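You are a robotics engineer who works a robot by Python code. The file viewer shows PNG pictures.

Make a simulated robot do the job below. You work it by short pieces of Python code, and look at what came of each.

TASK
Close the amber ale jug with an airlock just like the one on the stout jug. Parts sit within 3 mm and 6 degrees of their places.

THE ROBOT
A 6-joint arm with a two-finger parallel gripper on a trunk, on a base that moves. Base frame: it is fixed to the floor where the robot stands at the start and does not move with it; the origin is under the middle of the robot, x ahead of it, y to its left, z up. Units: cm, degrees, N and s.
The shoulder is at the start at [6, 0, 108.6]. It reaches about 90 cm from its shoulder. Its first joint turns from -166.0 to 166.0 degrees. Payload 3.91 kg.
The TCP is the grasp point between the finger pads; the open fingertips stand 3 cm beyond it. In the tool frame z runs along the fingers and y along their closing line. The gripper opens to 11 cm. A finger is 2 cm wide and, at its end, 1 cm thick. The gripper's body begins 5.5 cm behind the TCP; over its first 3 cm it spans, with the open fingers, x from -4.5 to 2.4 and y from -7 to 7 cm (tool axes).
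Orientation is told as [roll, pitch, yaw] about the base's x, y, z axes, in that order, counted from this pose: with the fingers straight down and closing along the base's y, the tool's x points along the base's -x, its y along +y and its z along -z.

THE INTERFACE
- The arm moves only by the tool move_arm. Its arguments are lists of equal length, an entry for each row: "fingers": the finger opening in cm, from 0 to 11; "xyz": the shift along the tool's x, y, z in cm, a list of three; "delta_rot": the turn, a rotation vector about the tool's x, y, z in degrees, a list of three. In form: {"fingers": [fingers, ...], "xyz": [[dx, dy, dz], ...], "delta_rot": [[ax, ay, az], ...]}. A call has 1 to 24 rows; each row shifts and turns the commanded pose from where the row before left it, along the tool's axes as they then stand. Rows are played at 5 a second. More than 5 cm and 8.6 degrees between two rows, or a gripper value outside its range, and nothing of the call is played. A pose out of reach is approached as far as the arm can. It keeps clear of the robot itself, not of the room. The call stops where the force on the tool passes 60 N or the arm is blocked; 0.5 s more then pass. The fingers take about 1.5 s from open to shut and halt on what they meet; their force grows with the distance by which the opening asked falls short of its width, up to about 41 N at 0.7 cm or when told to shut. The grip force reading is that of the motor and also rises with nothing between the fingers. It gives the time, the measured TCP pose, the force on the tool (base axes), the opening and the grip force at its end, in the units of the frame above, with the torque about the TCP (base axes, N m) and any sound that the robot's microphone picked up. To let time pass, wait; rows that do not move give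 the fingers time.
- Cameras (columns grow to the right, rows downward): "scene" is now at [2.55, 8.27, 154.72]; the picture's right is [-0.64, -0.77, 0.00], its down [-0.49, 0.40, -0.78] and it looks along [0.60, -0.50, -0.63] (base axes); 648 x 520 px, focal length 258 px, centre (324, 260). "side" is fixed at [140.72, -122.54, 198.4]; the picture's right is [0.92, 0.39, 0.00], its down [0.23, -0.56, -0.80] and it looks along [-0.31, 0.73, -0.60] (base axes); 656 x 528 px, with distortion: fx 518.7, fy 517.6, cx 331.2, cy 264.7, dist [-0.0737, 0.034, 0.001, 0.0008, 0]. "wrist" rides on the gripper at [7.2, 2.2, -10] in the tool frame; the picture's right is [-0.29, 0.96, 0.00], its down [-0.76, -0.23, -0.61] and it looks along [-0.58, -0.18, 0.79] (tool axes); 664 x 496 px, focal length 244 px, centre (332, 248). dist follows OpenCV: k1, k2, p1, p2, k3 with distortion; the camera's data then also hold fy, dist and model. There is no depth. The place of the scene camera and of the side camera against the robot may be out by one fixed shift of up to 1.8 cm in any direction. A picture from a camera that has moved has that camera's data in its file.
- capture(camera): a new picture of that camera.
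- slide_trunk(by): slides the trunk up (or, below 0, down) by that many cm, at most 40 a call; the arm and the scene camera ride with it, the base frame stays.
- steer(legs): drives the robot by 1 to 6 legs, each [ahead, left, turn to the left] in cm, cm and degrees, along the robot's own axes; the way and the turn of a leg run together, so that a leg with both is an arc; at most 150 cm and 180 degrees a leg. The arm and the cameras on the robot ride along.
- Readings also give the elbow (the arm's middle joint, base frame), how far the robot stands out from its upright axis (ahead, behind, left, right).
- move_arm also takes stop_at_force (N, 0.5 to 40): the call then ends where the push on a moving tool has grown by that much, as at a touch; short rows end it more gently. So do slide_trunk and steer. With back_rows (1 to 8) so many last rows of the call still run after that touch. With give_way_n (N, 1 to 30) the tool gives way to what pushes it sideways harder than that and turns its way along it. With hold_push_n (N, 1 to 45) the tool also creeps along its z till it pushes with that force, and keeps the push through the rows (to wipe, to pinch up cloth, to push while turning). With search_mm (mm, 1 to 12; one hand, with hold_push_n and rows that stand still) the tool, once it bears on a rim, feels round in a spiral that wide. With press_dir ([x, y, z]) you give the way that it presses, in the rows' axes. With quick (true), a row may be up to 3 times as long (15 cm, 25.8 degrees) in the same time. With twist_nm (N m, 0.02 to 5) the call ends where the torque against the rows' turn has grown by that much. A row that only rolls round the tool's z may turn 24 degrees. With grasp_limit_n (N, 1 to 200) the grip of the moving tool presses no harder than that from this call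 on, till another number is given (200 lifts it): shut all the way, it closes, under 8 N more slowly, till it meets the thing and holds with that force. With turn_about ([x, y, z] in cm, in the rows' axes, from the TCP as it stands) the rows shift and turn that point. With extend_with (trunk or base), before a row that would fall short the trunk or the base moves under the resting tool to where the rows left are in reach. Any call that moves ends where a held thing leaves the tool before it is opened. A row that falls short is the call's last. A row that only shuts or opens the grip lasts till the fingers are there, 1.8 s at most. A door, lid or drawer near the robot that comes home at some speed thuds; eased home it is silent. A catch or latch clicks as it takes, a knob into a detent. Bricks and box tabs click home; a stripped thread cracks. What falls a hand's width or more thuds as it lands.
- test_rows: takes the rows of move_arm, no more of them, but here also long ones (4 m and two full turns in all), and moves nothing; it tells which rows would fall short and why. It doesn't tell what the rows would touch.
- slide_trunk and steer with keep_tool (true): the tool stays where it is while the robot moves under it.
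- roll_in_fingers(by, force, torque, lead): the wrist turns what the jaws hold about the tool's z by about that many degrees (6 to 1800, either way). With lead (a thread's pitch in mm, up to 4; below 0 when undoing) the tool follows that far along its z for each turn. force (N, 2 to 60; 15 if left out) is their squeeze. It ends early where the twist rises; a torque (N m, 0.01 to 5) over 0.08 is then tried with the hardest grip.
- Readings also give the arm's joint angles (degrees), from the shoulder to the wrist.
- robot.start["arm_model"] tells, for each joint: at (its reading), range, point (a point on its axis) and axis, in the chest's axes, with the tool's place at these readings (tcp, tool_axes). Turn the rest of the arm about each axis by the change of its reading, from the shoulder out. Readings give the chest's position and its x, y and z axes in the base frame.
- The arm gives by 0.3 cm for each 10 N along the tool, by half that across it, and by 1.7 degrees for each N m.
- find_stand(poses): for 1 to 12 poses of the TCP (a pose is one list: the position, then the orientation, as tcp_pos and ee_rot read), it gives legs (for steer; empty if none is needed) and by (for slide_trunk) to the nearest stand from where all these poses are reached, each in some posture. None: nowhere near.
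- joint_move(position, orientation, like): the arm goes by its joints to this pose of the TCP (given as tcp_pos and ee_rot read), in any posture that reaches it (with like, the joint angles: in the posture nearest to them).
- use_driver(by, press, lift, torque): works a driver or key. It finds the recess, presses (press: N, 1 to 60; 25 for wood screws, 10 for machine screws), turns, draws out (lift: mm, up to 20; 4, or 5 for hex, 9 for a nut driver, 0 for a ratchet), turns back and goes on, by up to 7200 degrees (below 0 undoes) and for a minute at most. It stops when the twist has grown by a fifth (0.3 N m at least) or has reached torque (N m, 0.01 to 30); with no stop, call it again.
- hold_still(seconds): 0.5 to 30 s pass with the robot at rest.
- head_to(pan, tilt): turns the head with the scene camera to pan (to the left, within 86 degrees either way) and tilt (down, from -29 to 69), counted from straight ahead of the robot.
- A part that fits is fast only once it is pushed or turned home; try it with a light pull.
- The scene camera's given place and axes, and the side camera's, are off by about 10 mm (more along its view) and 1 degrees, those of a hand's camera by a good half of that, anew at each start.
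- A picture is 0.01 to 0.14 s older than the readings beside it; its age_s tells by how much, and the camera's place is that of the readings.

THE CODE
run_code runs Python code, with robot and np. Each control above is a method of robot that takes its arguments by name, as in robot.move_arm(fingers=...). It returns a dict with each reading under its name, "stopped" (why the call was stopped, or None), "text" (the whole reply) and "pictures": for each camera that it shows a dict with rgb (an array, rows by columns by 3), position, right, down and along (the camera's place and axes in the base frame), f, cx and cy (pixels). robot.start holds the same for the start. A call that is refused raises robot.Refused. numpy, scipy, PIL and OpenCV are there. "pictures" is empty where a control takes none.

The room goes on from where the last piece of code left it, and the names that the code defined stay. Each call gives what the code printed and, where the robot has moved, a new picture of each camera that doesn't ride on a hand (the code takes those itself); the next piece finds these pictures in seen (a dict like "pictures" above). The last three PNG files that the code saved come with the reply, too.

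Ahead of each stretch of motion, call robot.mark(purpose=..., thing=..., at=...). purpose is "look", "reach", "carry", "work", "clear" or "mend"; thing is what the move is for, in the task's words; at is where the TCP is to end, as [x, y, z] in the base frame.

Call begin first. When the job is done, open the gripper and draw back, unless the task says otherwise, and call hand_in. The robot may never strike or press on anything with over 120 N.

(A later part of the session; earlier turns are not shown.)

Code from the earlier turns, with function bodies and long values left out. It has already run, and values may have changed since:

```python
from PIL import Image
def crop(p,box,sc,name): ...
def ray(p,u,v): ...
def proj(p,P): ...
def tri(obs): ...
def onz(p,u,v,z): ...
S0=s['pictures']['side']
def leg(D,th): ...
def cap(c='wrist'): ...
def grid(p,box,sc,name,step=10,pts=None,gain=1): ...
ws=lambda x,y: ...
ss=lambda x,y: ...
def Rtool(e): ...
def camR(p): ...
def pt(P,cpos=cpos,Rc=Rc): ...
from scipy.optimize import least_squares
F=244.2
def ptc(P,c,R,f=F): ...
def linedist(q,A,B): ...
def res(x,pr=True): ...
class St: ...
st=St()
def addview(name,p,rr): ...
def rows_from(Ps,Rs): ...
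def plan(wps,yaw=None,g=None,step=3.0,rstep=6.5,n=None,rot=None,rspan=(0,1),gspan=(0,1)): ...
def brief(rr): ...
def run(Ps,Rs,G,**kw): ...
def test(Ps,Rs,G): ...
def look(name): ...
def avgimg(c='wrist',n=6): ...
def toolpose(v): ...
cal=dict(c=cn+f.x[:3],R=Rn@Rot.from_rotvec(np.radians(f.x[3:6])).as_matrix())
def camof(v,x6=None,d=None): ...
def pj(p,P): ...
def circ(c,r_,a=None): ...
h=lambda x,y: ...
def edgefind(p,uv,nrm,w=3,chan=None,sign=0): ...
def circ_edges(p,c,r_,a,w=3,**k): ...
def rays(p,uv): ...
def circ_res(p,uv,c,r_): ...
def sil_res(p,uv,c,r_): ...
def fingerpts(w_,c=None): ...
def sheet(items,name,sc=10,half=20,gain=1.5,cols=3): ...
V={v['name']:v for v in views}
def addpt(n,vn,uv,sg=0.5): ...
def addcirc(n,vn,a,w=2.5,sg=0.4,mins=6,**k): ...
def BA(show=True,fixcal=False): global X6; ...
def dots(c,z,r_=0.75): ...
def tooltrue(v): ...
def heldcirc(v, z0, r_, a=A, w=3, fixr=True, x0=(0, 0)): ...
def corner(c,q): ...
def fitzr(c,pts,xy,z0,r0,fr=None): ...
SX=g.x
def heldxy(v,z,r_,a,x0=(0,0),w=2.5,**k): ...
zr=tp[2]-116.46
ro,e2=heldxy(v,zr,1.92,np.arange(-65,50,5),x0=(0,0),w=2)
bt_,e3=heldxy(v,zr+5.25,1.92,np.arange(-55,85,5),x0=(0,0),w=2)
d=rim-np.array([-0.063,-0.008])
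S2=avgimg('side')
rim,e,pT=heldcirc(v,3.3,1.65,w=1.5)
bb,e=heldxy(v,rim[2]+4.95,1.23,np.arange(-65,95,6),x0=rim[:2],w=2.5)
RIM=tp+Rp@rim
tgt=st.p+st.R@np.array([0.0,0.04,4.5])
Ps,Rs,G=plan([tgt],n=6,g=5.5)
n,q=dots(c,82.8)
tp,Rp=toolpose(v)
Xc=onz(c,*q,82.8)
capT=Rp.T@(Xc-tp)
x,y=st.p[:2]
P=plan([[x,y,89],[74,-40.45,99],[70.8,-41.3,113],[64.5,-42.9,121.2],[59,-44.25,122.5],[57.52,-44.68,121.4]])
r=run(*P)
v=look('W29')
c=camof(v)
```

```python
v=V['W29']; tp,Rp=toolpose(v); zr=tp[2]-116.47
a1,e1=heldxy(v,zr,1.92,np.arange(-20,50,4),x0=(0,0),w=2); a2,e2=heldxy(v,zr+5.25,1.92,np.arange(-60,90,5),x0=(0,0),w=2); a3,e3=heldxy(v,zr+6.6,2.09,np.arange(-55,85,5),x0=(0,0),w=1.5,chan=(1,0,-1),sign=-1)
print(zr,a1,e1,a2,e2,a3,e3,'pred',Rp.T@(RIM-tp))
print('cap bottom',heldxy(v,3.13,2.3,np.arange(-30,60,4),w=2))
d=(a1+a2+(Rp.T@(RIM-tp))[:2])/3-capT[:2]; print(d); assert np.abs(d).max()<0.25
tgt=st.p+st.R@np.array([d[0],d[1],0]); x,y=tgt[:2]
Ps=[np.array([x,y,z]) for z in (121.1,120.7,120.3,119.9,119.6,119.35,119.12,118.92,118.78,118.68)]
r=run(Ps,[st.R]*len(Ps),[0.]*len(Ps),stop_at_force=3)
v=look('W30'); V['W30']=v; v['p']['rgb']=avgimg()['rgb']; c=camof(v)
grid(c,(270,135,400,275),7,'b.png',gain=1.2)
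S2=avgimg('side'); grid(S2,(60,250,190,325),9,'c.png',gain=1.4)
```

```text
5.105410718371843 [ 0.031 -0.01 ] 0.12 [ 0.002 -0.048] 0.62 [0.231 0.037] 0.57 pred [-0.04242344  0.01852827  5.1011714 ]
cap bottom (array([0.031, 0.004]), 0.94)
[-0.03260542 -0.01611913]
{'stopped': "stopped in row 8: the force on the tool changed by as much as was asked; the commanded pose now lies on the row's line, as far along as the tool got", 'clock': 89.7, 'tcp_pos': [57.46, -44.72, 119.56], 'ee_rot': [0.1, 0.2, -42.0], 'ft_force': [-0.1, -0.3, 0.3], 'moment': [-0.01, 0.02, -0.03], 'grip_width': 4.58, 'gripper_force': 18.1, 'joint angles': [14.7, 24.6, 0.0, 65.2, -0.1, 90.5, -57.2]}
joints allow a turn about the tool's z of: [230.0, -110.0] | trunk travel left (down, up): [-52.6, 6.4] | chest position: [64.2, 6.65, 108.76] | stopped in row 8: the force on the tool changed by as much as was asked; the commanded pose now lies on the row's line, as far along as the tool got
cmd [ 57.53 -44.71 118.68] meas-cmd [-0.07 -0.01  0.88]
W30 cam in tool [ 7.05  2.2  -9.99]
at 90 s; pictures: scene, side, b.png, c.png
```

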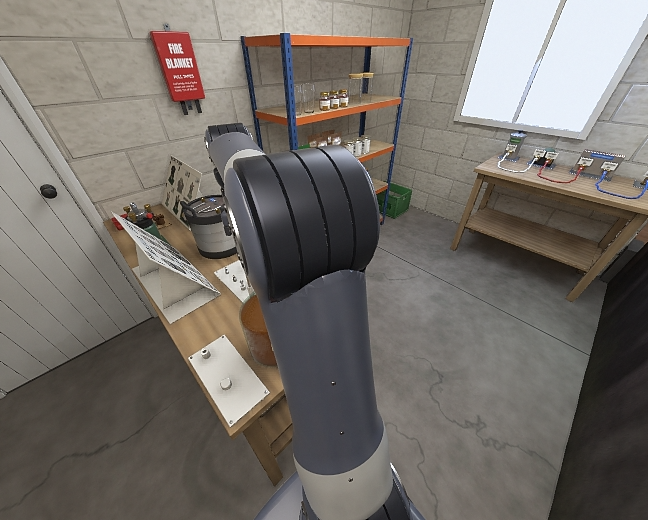

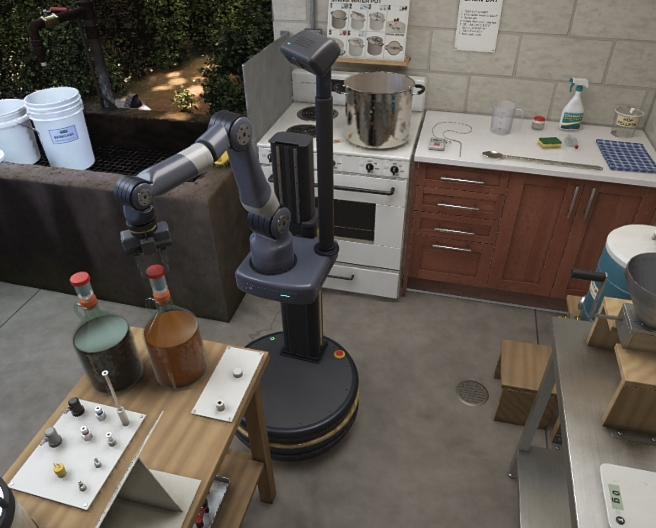

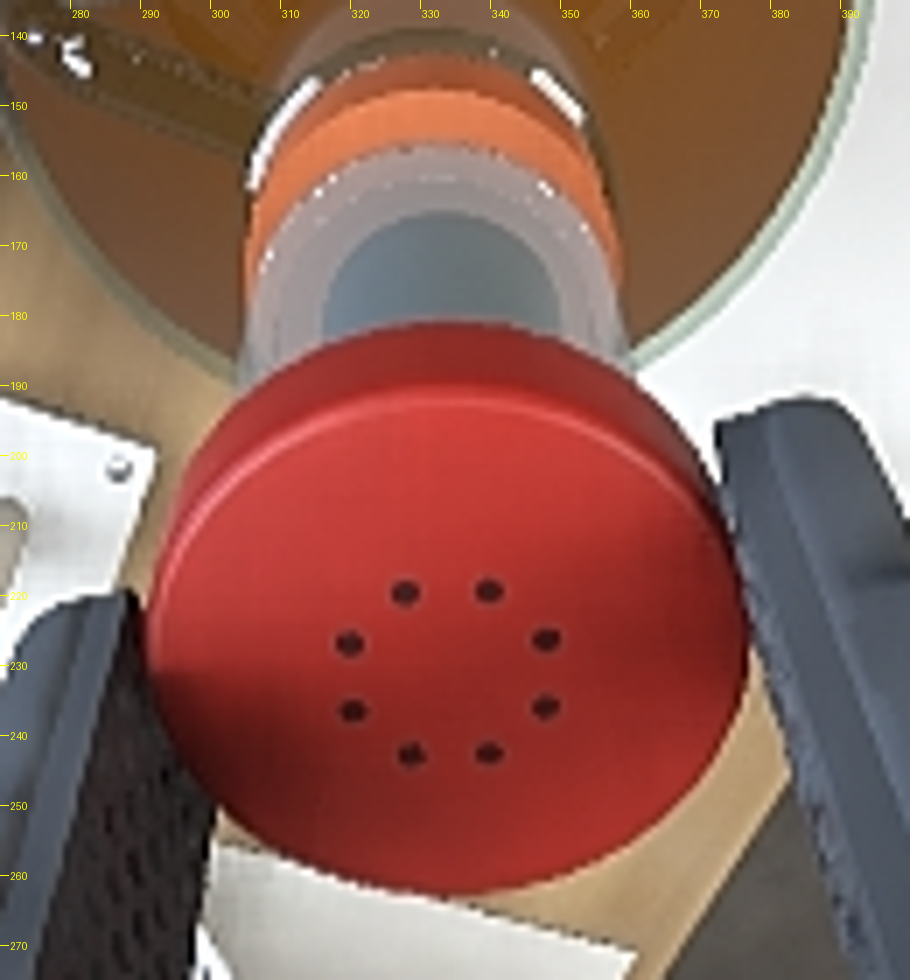

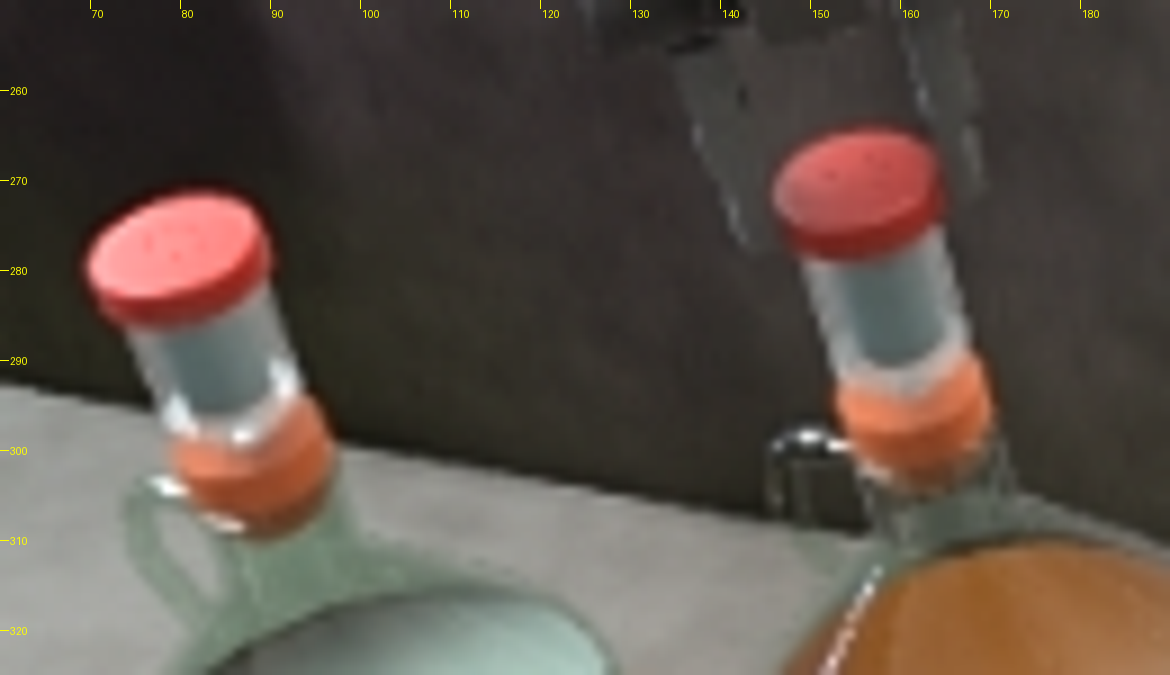

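```python
st.p=np.array([57.53,-44.71,119.42])
def tool_cam(v): return dict(position=cal['c'],right=cal['R'][:,0],down=cal['R'][:,1],along=cal['R'][:,2],f=F,cx=332.,cy=248.,rgb=v['p']['rgb'])
for vn in('W24','W25','W26','W29','W30'):
    v=V[vn]; tp,Rp=toolpose(v); zr=tp[2]-116.47
    a2,e2=heldxy(v,zr+5.25,1.92,np.arange(-40,72,4),x0=(0,0),w=2,chan=(1,0,-1),sign=1); a3,e3=heldxy(v,zr+6.6,2.09,np.arange(-25,55,4),x0=(0,0),w=2.5,chan=(1,1,1),sign=-1)
    bl,e4=heldxy(v,zr+4.95,1.23,np.arange(-60,90,6),x0=(0,0),w=2.5) if vn in('W26','W29','W30') else (None,None)
    print(vn,tp.round(2),round(zr,2),'chamber',a2,e2,'bung',a3,e3,'bell',bl,e4,'pred',(Rp.T@(RIM-tp)).round(3))
# cap in the tool frame
for vn in('W28','W30'):
    v=V[vn]; p=tool_cam(v)
    print(vn,'far top edge',heldxy(v,2.0,2.28,np.arange(135,250,5),w=2),'bottom',heldxy(v,3.13,2.3,np.arange(-35,65,4),w=2,chan=(1,-1,0),sign=-1))
sheet([(V['W26']['p'],(333,172),None),(V['W30']['p'],(333,172),None)],'a.png',sc=9,half=36,cols=2,gain=1.2)
```

```text
W24 [ 57.48 -44.76 123.67] 7.2 chamber [0.082 0.073] 0.08 bung [0.051 0.07 ] 0.1 bell None None pred [0.088 0.027 7.197]
W25 [ 57.38 -44.55 119.76] 3.29 chamber [-0.044 -0.053] 0.05 bung [-0.095 -0.059] 0.12 bell None None pred [-0.121 -0.069  3.282]
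W26 [ 57.42 -44.51 119.76] 3.29 chamber [-0.116 -0.101] 0.05 bung [-0.172 -0.101] 0.1 bell [-0.044  0.009] 0.09 pred [-0.119 -0.117  3.286]
W29 [ 57.38 -44.68 121.58] 5.11 chamber [ 0.018 -0.025] 0.05 bung [-0.022 -0.039] 0.28 bell [0.093 0.088] 0.08 pred [-0.042  0.019  5.101]
W30 [ 57.52 -44.77 119.56] 3.09 chamber [ 0.12  -0.012] 0.06 bung [ 0.07  -0.025] 0.09 bell [0.195 0.099] 0.08 pred [ 0.125 -0.008  3.081]
W28 far top edge (array([0.046, 0.01 ]), 0.09) bottom (array([0.014, 0.   ]), 0.08)
W30 far top edge (array([ 0.037, -0.001]), 0.44) bottom (array([ 0.014, -0.006]), 0.13)
at 90 s; pictures: a.png
```

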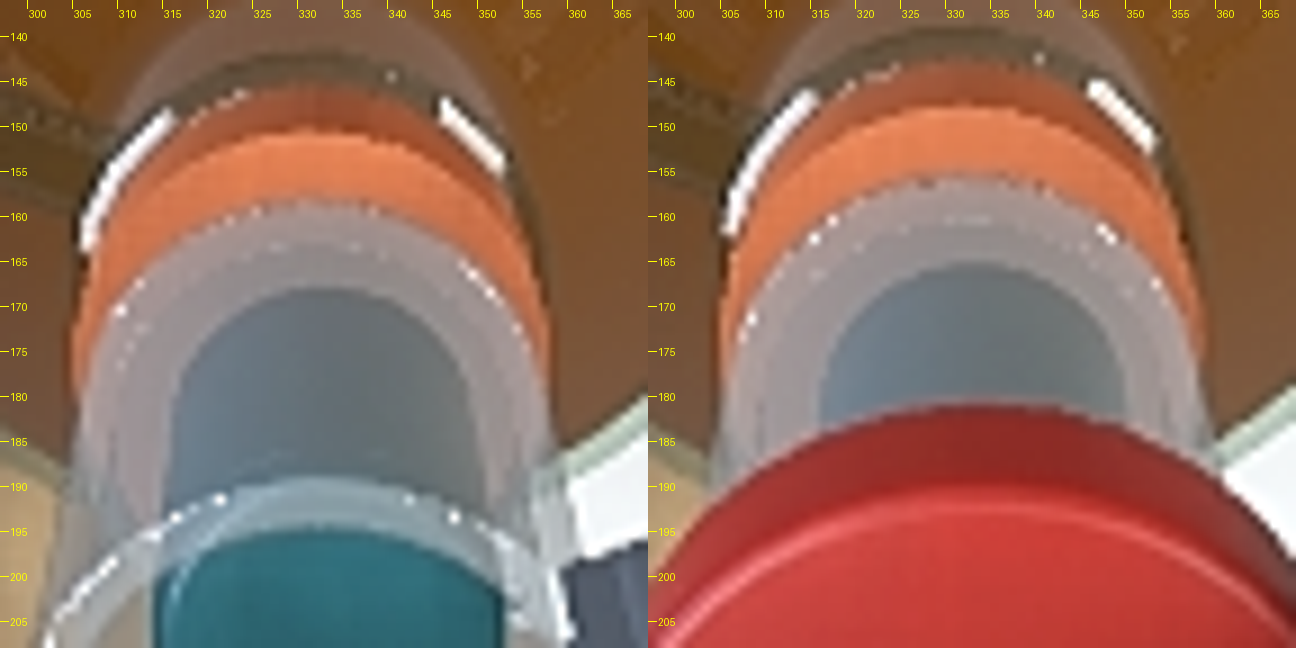

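```python
tgt=st.p+st.R@np.array([0.11,-0.025,0]); x,y=tgt[:2]
Ps=[np.array([x,y,z]) for z in (119.48,119.48,119.38,119.25,119.1,118.95,118.82,118.7)]
r=run(Ps,[st.R]*len(Ps),[0.]*len(Ps),stop_at_force=3)
v=look('W31'); V['W31']=v; v['p']['rgb']=avgimg()['rgb']; c=camof(v)
def state(v):
    tp,Rp=toolpose(v); zr=tp[2]-116.47
    print(tp.round(2),'chamber',heldxy(v,zr+5.25,1.92,np.arange(-40,72,4),w=2,chan=(1,0,-1),sign=1),'bung',heldxy(v,zr+6.6,2.09,np.arange(-25,55,4),w=2.5,chan=(1,1,1),sign=-1),'bell',heldxy(v,zr+4.95,1.23,np.arange(-40,70,6),w=2.5))
state(v); grid(c,(270,135,400,275),7,'b.png',gain=1.2)
```

```text
{'stopped': None, 'clock': 91.6, 'tcp_pos': [57.37, -44.65, 118.83], 'ee_rot': [0.1, 0.2, -42.0], 'ft_force': [0.4, 0.4, 0.4], 'moment': [0.01, -0.01, 0.01], 'grip_width': 4.58, 'gripper_force': 18.3, 'joint angles': [14.8, 24.5, 0.0, 66.4, 0.0, 89.3, -57.3]}
joints allow a turn about the tool's z of: [230.0, -110.0] | trunk travel left (down, up): [-52.6, 6.4] | chest position: [64.2, 6.65, 108.76]
cmd [ 57.43 -44.65 118.7 ] meas-cmd [-0.06  0.    0.13]
W31 cam in tool [ 7.23  2.21 -9.93]
[ 57.37 -44.64 118.8 ] chamber (array([ 0.023, -0.022]), 0.08) bung (array([-0.036, -0.031]), 0.09) bell (array([0.097, 0.089]), 0.07)
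at 92 s; pictures: scene, side, b.png
```

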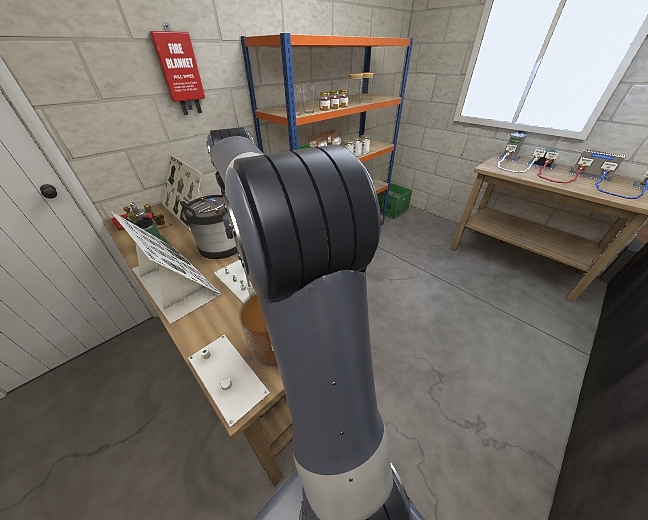

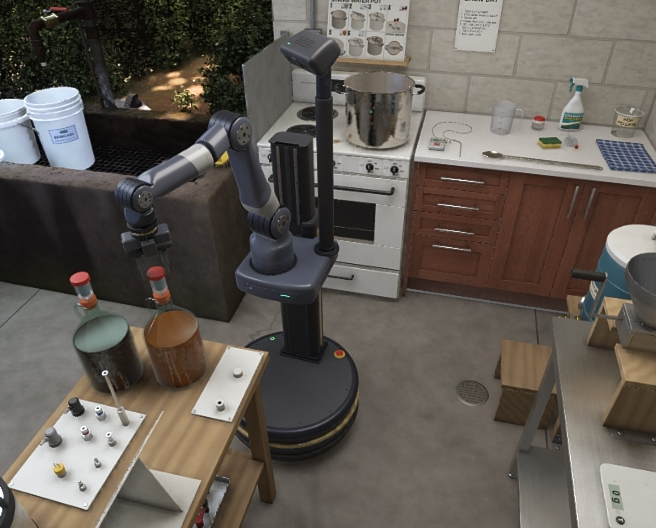

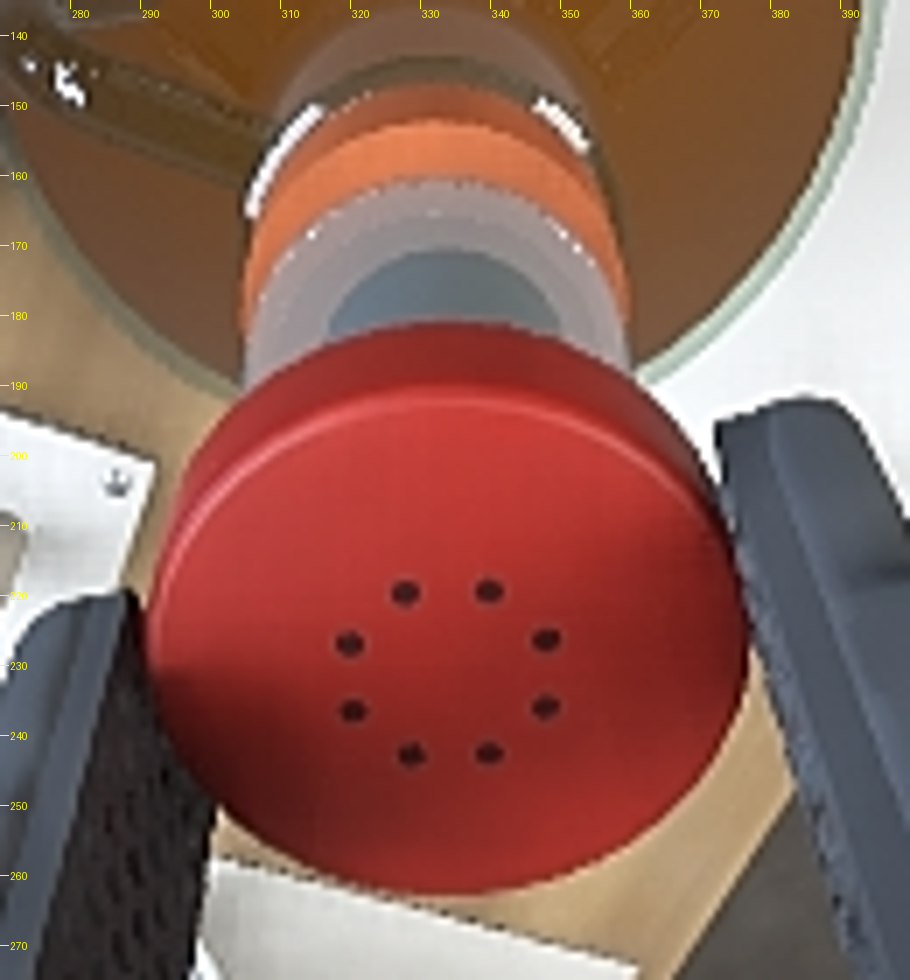

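```python
robot.mark(purpose='work',thing='press the red cap home',at=[57.4,-44.66,119.7])
x,y=st.p[:2]
Ps=[np.array([x,y,z]) for z in (118.66,119.1,119.7,120.2,120.3,120.3)]
r=run(Ps,[st.R]*len(Ps),[5.5,5.5,5.5,5.5,4.0,1.2])
v=look('W32'); V['W32']=v; v['p']['rgb']=avgimg()['rgb']; c=camof(v); state(v)
tp,Rp=toolpose(v); print('cap near bottom edge z', least_squares(lambda z:circ_res(tool_cam(v),circ_edges(tool_cam(v),[0.02,-0.02,tp[2]-115.57],2.3,np.arange(-20,55,4),3,chan=(1,-1,0),sign=-1)[0],[0.02,-0.02,z[0]],2.3),[4.8]).x)
grid(c,(270,135,400,275),7,'b.png',gain=1.2)
```

```text
{'stopped': None, 'clock': 94.7, 'tcp_pos': [57.45, -44.59, 120.45], 'ee_rot': [0.0, 0.0, -41.9], 'ft_force': [0.1, 0.9, 0.6], 'moment': [-0.02, 0.0, -0.02], 'grip_width': 1.19, 'gripper_force': 0.1, 'joint angles': [14.9, 24.1, 0.0, 64.3, 0.0, 91.5, -57.4]}
joints allow a turn about the tool's z of: [230.0, -110.0] | trunk travel left (down, up): [-52.6, 6.4] | chest position: [64.2, 6.65, 108.76]
cmd [ 57.43 -44.65 120.3 ] meas-cmd [0.02 0.06 0.15]
W32 cam in tool [ 7.37  2.17 -9.97]
[ 57.38 -44.55 120.44] chamber (array([-0.026,  0.005]), 0.05) bung (array([-0.072,  0.004]), 0.11) bell (array([0.048, 0.127]), 0.62)
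cap near bottom edge z [4.63897274]
at 95 s; pictures: scene, side, b.png
```

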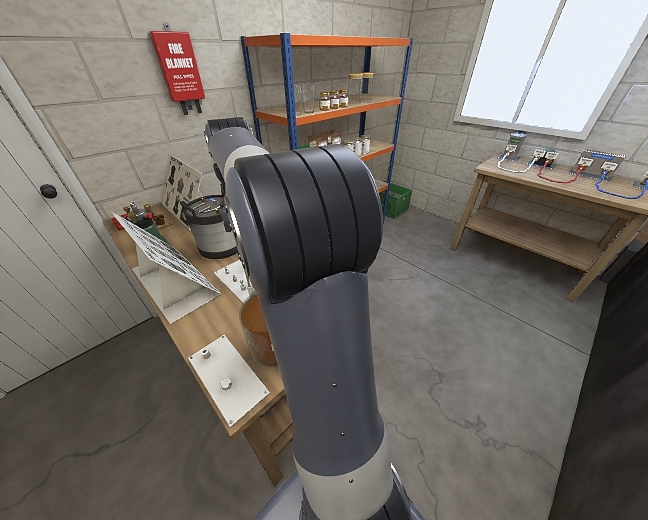

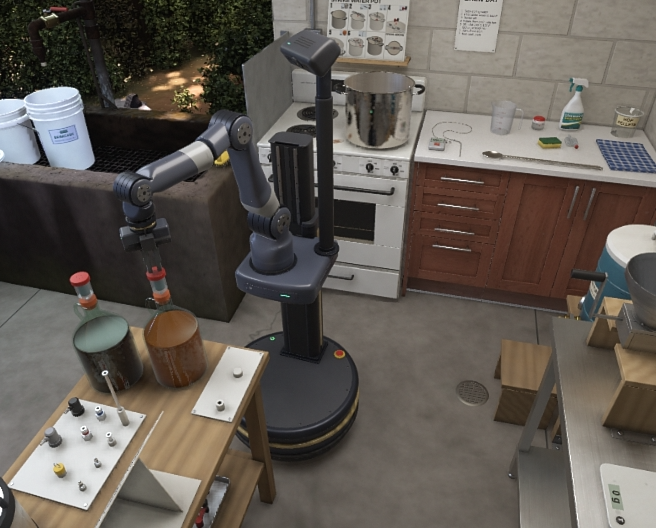

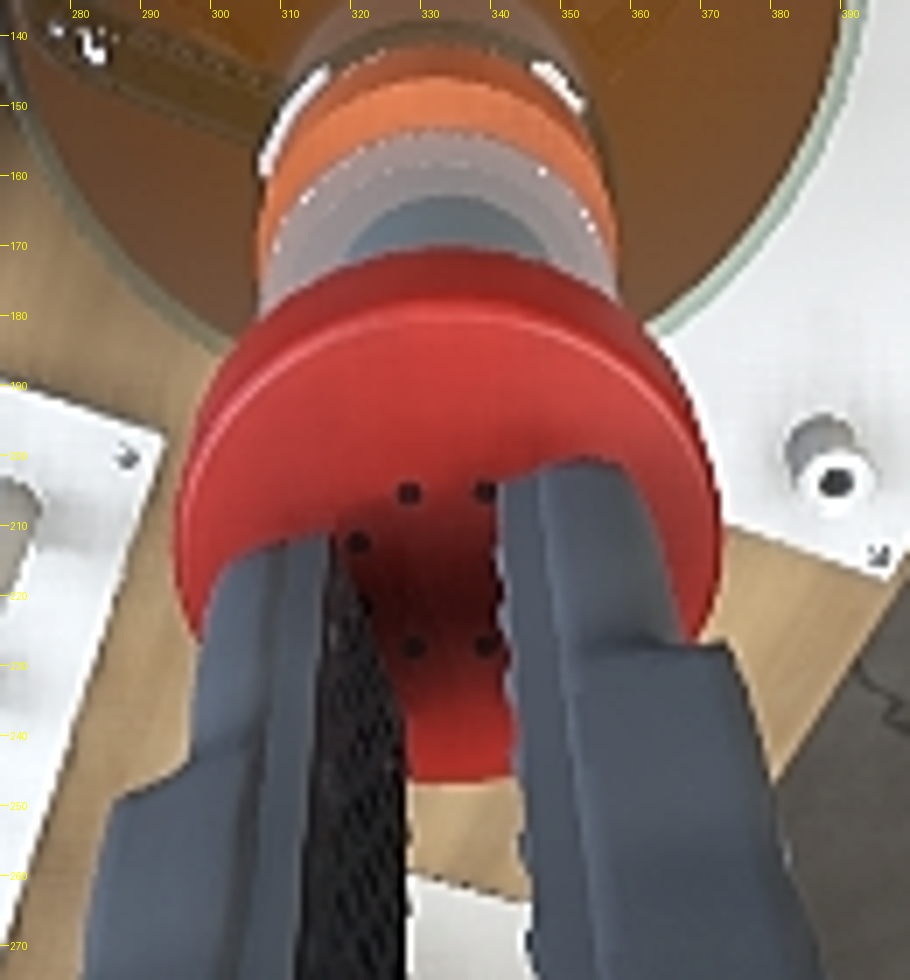

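```python
x,y=st.p[:2]
Ps=[np.array([x,y,z]) for z in (120.05,119.85,119.7,119.58,119.47,119.37,119.27,119.18,119.18)]
r=run(Ps,[st.R]*len(Ps),[1.2]*len(Ps))
v=look('W33'); V['W33']=v; v['p']['rgb']=avgimg()['rgb']; c=camof(v); state(v)
grid(c,(270,135,400,275),7,'b.png',gain=1.2)
```

```text
{'stopped': None, 'clock': 96.6, 'tcp_pos': [57.28, -44.67, 119.95], 'ee_rot': [-0.2, -0.1, -42.1], 'ft_force': [-1.6, -0.1, 12.5], 'moment': [0.03, 0.05, -0.02], 'grip_width': 1.2, 'gripper_force': 0.2, 'joint angles': [14.8, 24.2, 0.0, 65.1, -0.1, 90.3, -57.3]}
joints allow a turn about the tool's z of: [230.0, -110.0] | trunk travel left (down, up): [-52.6, 6.4] | chest position: [64.19, 6.7, 108.78] | heard: snap
cmd [ 57.43 -44.65 119.18] meas-cmd [-0.15 -0.02  0.77]
W33 cam in tool [ 7.15  2.25 -9.92]
[ 57.32 -44.67 119.91] chamber (array([0.043, 0.078]), 0.05) bung (array([0.001, 0.073]), 0.1) bell (array([0.117, 0.187]), 0.07)
at 97 s; pictures: scene, side, b.png
```

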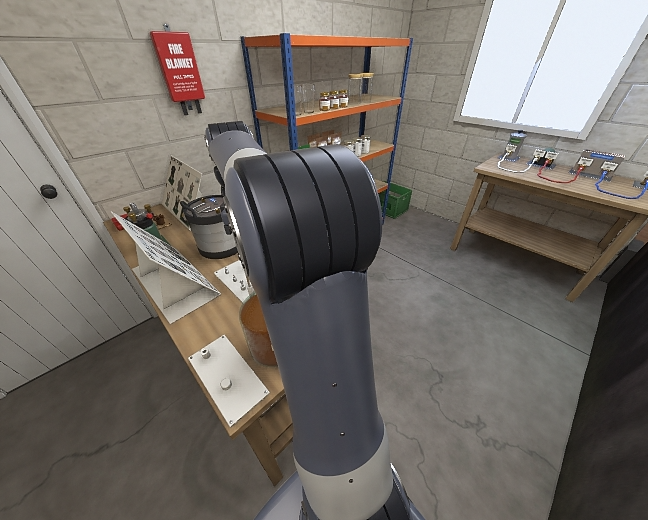

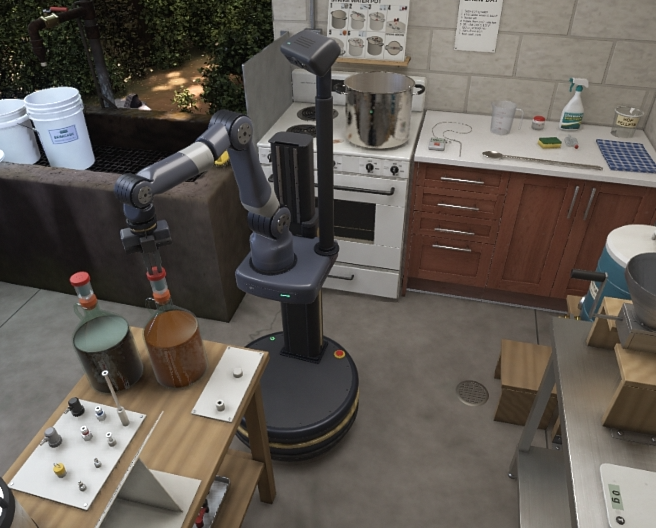

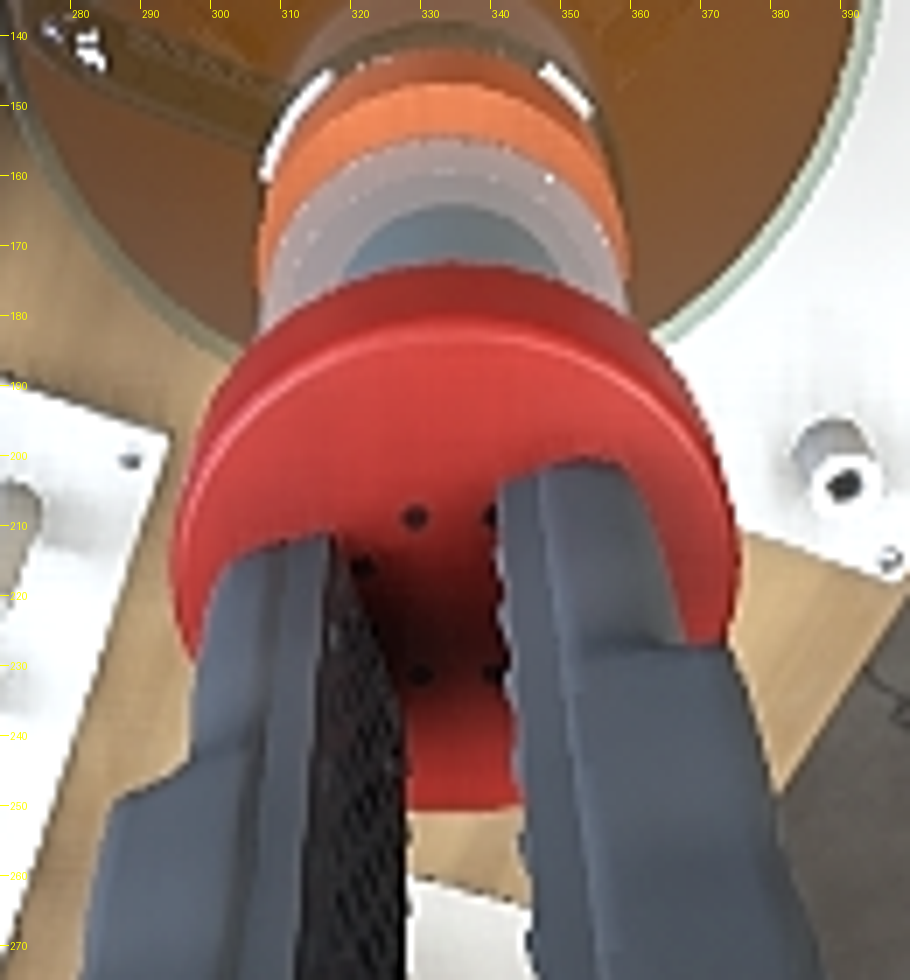

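```python
robot.mark(purpose='clear',thing='finished airlock on the amber ale jug',at=[60,-38,128])
x,y=st.p[:2]
P=plan([[x,y,122],[58.2,-42.6,125.8],[60,-38,128]],g=11,gspan=(.25,1),n=10)
test(*P)
r=run(*P,grasp_limit_n=200)
v=look('W34'); V['W34']=v; v['p']['rgb']=avgimg()['rgb']; c=camof(v)
grid(c,(20,110,330,270),4,'a.png',gain=1.2,step=20)
S2=avgimg('side'); grid(S2,(60,250,190,325),9,'c.png',gain=1.3)
d=np.abs(S2['rgb'].astype(float)-S0['rgb'])
Image.fromarray(np.hstack([S0['rgb'][255:528,0:290],S2['rgb'][255:528,0:290]])).resize((1160,546),Image.BICUBIC).save('b.png')
```

```text
every row is in reach
{'stopped': None, 'clock': 99.1, 'tcp_pos': [59.93, -37.87, 128.11], 'ee_rot': [0.0, 0.0, -42.0], 'ft_force': [0.6, 0.3, -0.1], 'moment': [0.01, -0.01, 0.02], 'grip_width': 10.96, 'gripper_force': 0.1, 'joint angles': [12.8, 13.3, 0.0, 64.9, 0.0, 101.8, -55.3]}
joints allow a turn about the tool's z of: [220.0, -110.0] | trunk travel left (down, up): [-52.6, 6.4] | chest position: [64.21, 6.67, 108.76]
cmd [ 60. -38. 128.] meas-cmd [-0.07  0.13  0.11]
W34 cam in tool [  7.23   2.06 -10.05]
at 99 s; pictures: scene, side, a.png, c.png, b.png
```

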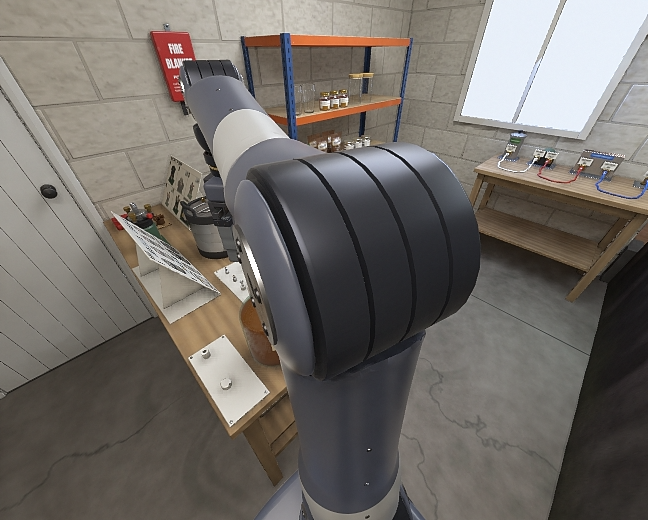

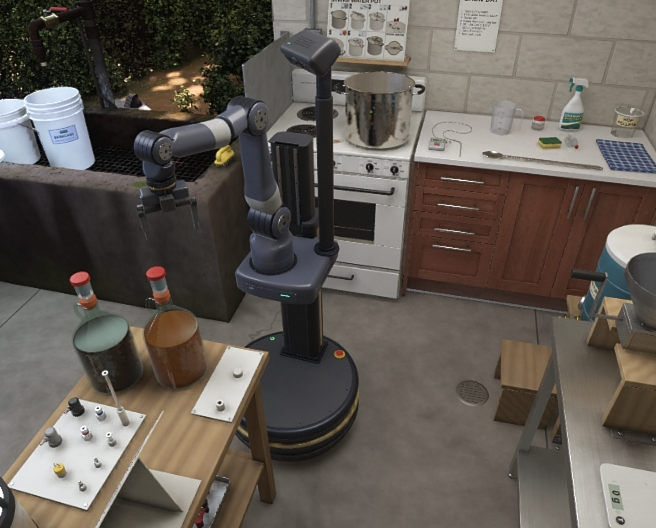

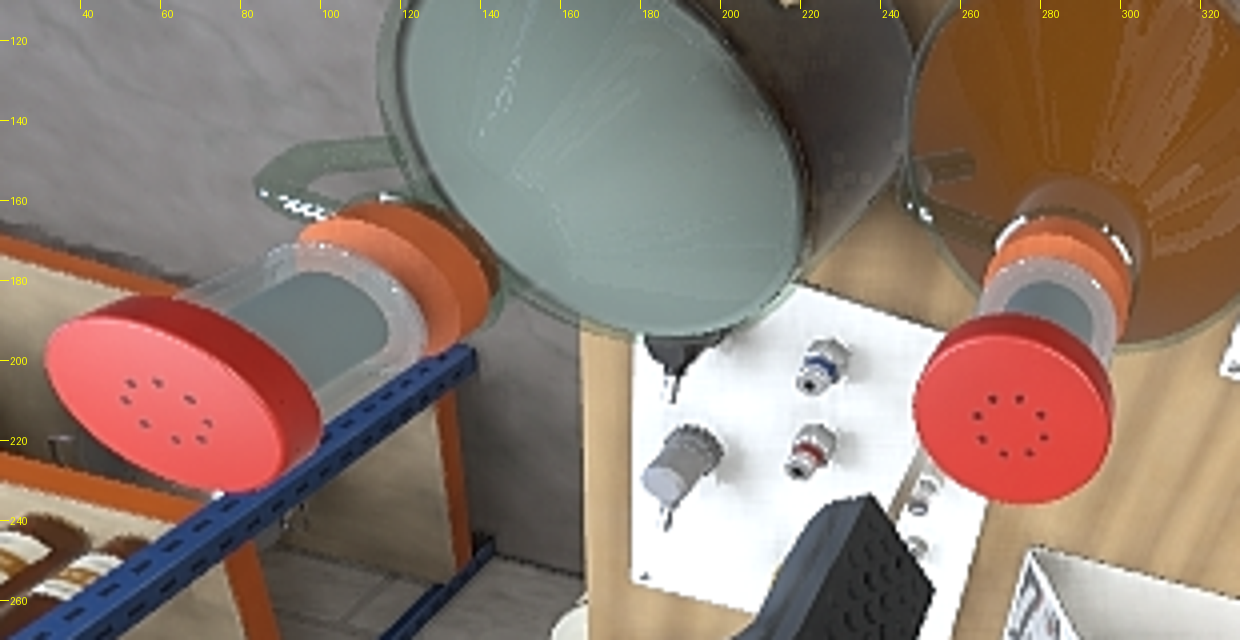

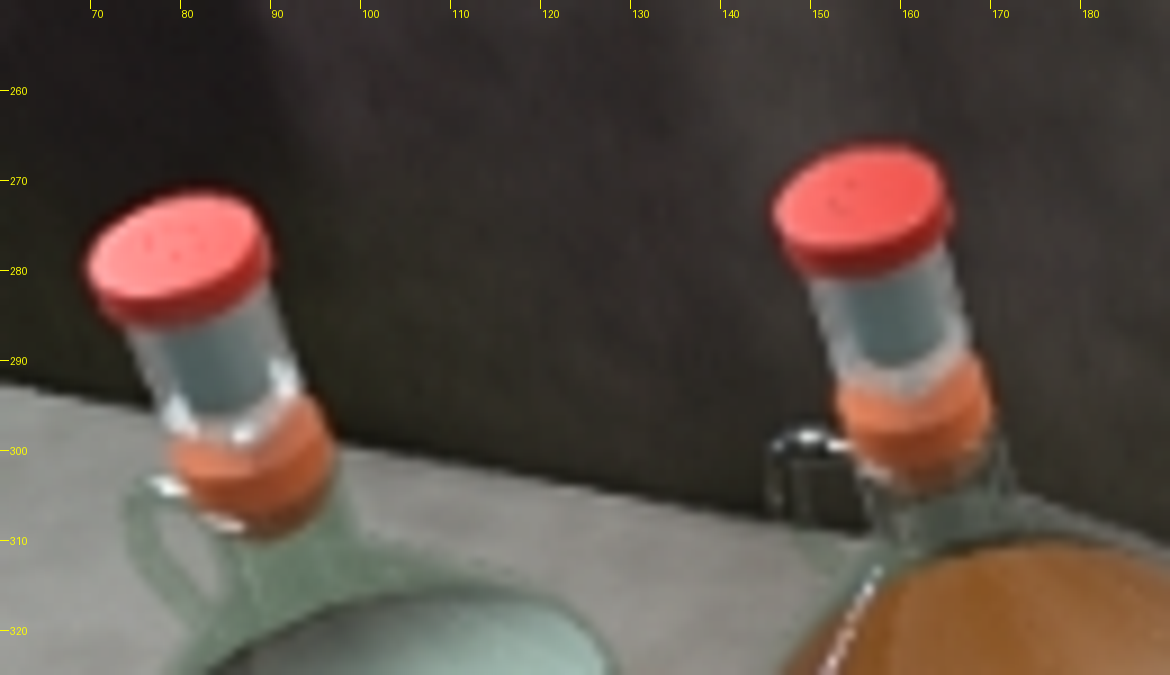

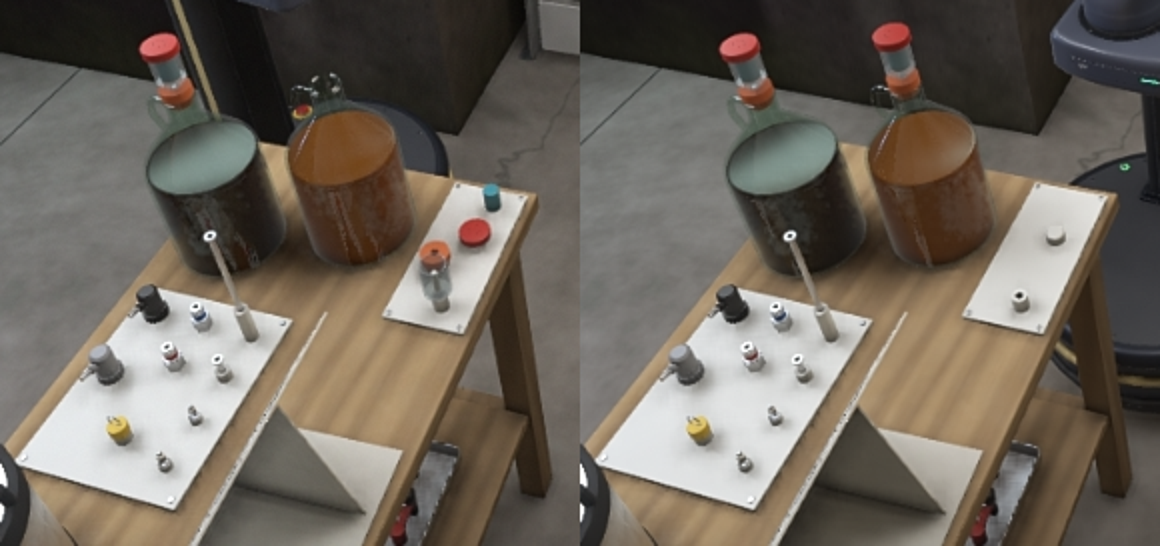

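```python
c=camof(V['W34']); pts=[]
for nm,xy in(('stout',SX),('amber',np.array([57.39,-44.68]))):
    az=np.degrees(np.arctan2(c['position'][1]-xy[1],c['position'][0]-xy[0]))
    # axis from the bung's top edge, then each part's height on that axis
    x=np.array(xy,float)
    for k in range(3):
        uv,sg=circ_edges(c,[*x,109.85],2.09,az+np.arange(-70,71,5),2,chan=(1,1,1),sign=-1)
        x=least_squares(lambda q:circ_res(c,uv,[*q,109.85],2.09),x,loss='soft_l1',f_scale=.3).x
    out={}
    for part,z,r_,a,kw in(('chamber bottom',111.2,1.92,np.arange(-45,46,5),dict(chan=(1,0,-1),sign=1)),('bell bottom',111.5,1.23,np.arange(-55,56,6),{}),('cap bottom',115.65,2.3,np.arange(-40,41,5),dict(chan=(1,-1,0),sign=-1)),('cap top far edge',116.8,2.28,np.arange(140,221,5),dict(chan=(1,-1,0),sign=-1))):
        for k in range(3):
            uv,sg=circ_edges(c,[*x,z],r_,az+a,2.5,**kw); z=least_squares(lambda q:circ_res(c,uv,[*x,q[0]],r_),[z],loss='soft_l1',f_scale=.3).x[0]
        out[part]=round(z,2); pts.append(uv)
    print(nm,x.round(2),out)
grid(c,(20,140,330,250),4,'a.png',gain=1.2,step=20,pts=np.vstack(pts))
```

```text
stout [ 40.55 -54.07] {'chamber bottom': np.float64(111.06), 'bell bottom': np.float64(111.47), 'cap bottom': np.float64(115.67), 'cap top far edge': np.float64(116.83)}
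amber [ 57.42 -44.6 ] {'chamber bottom': np.float64(111.08), 'bell bottom': np.float64(111.13), 'cap bottom': np.float64(115.69), 'cap top far edge': np.float64(116.79)}
at 99 s; pictures: a.png
```

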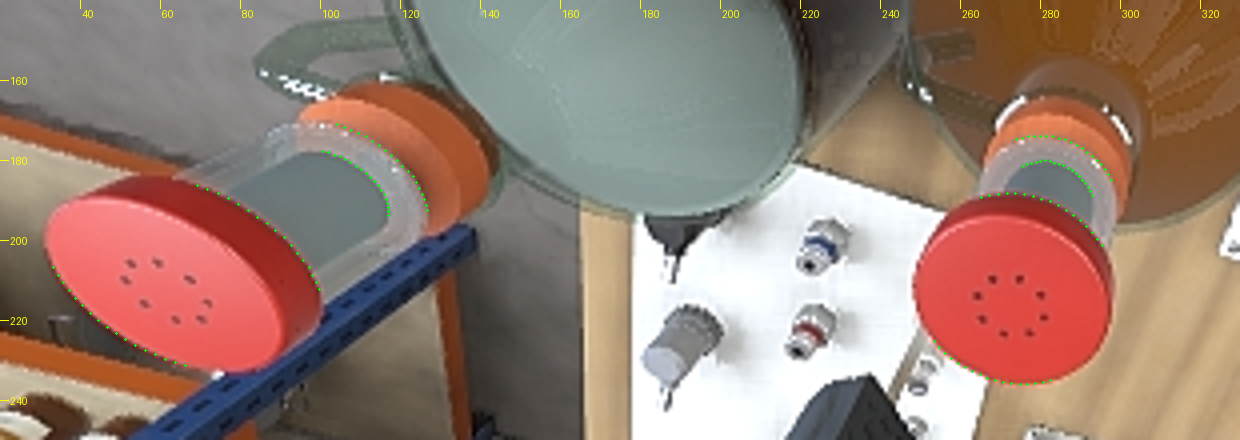

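Request:
hand_in()

```text
Handed in.
```

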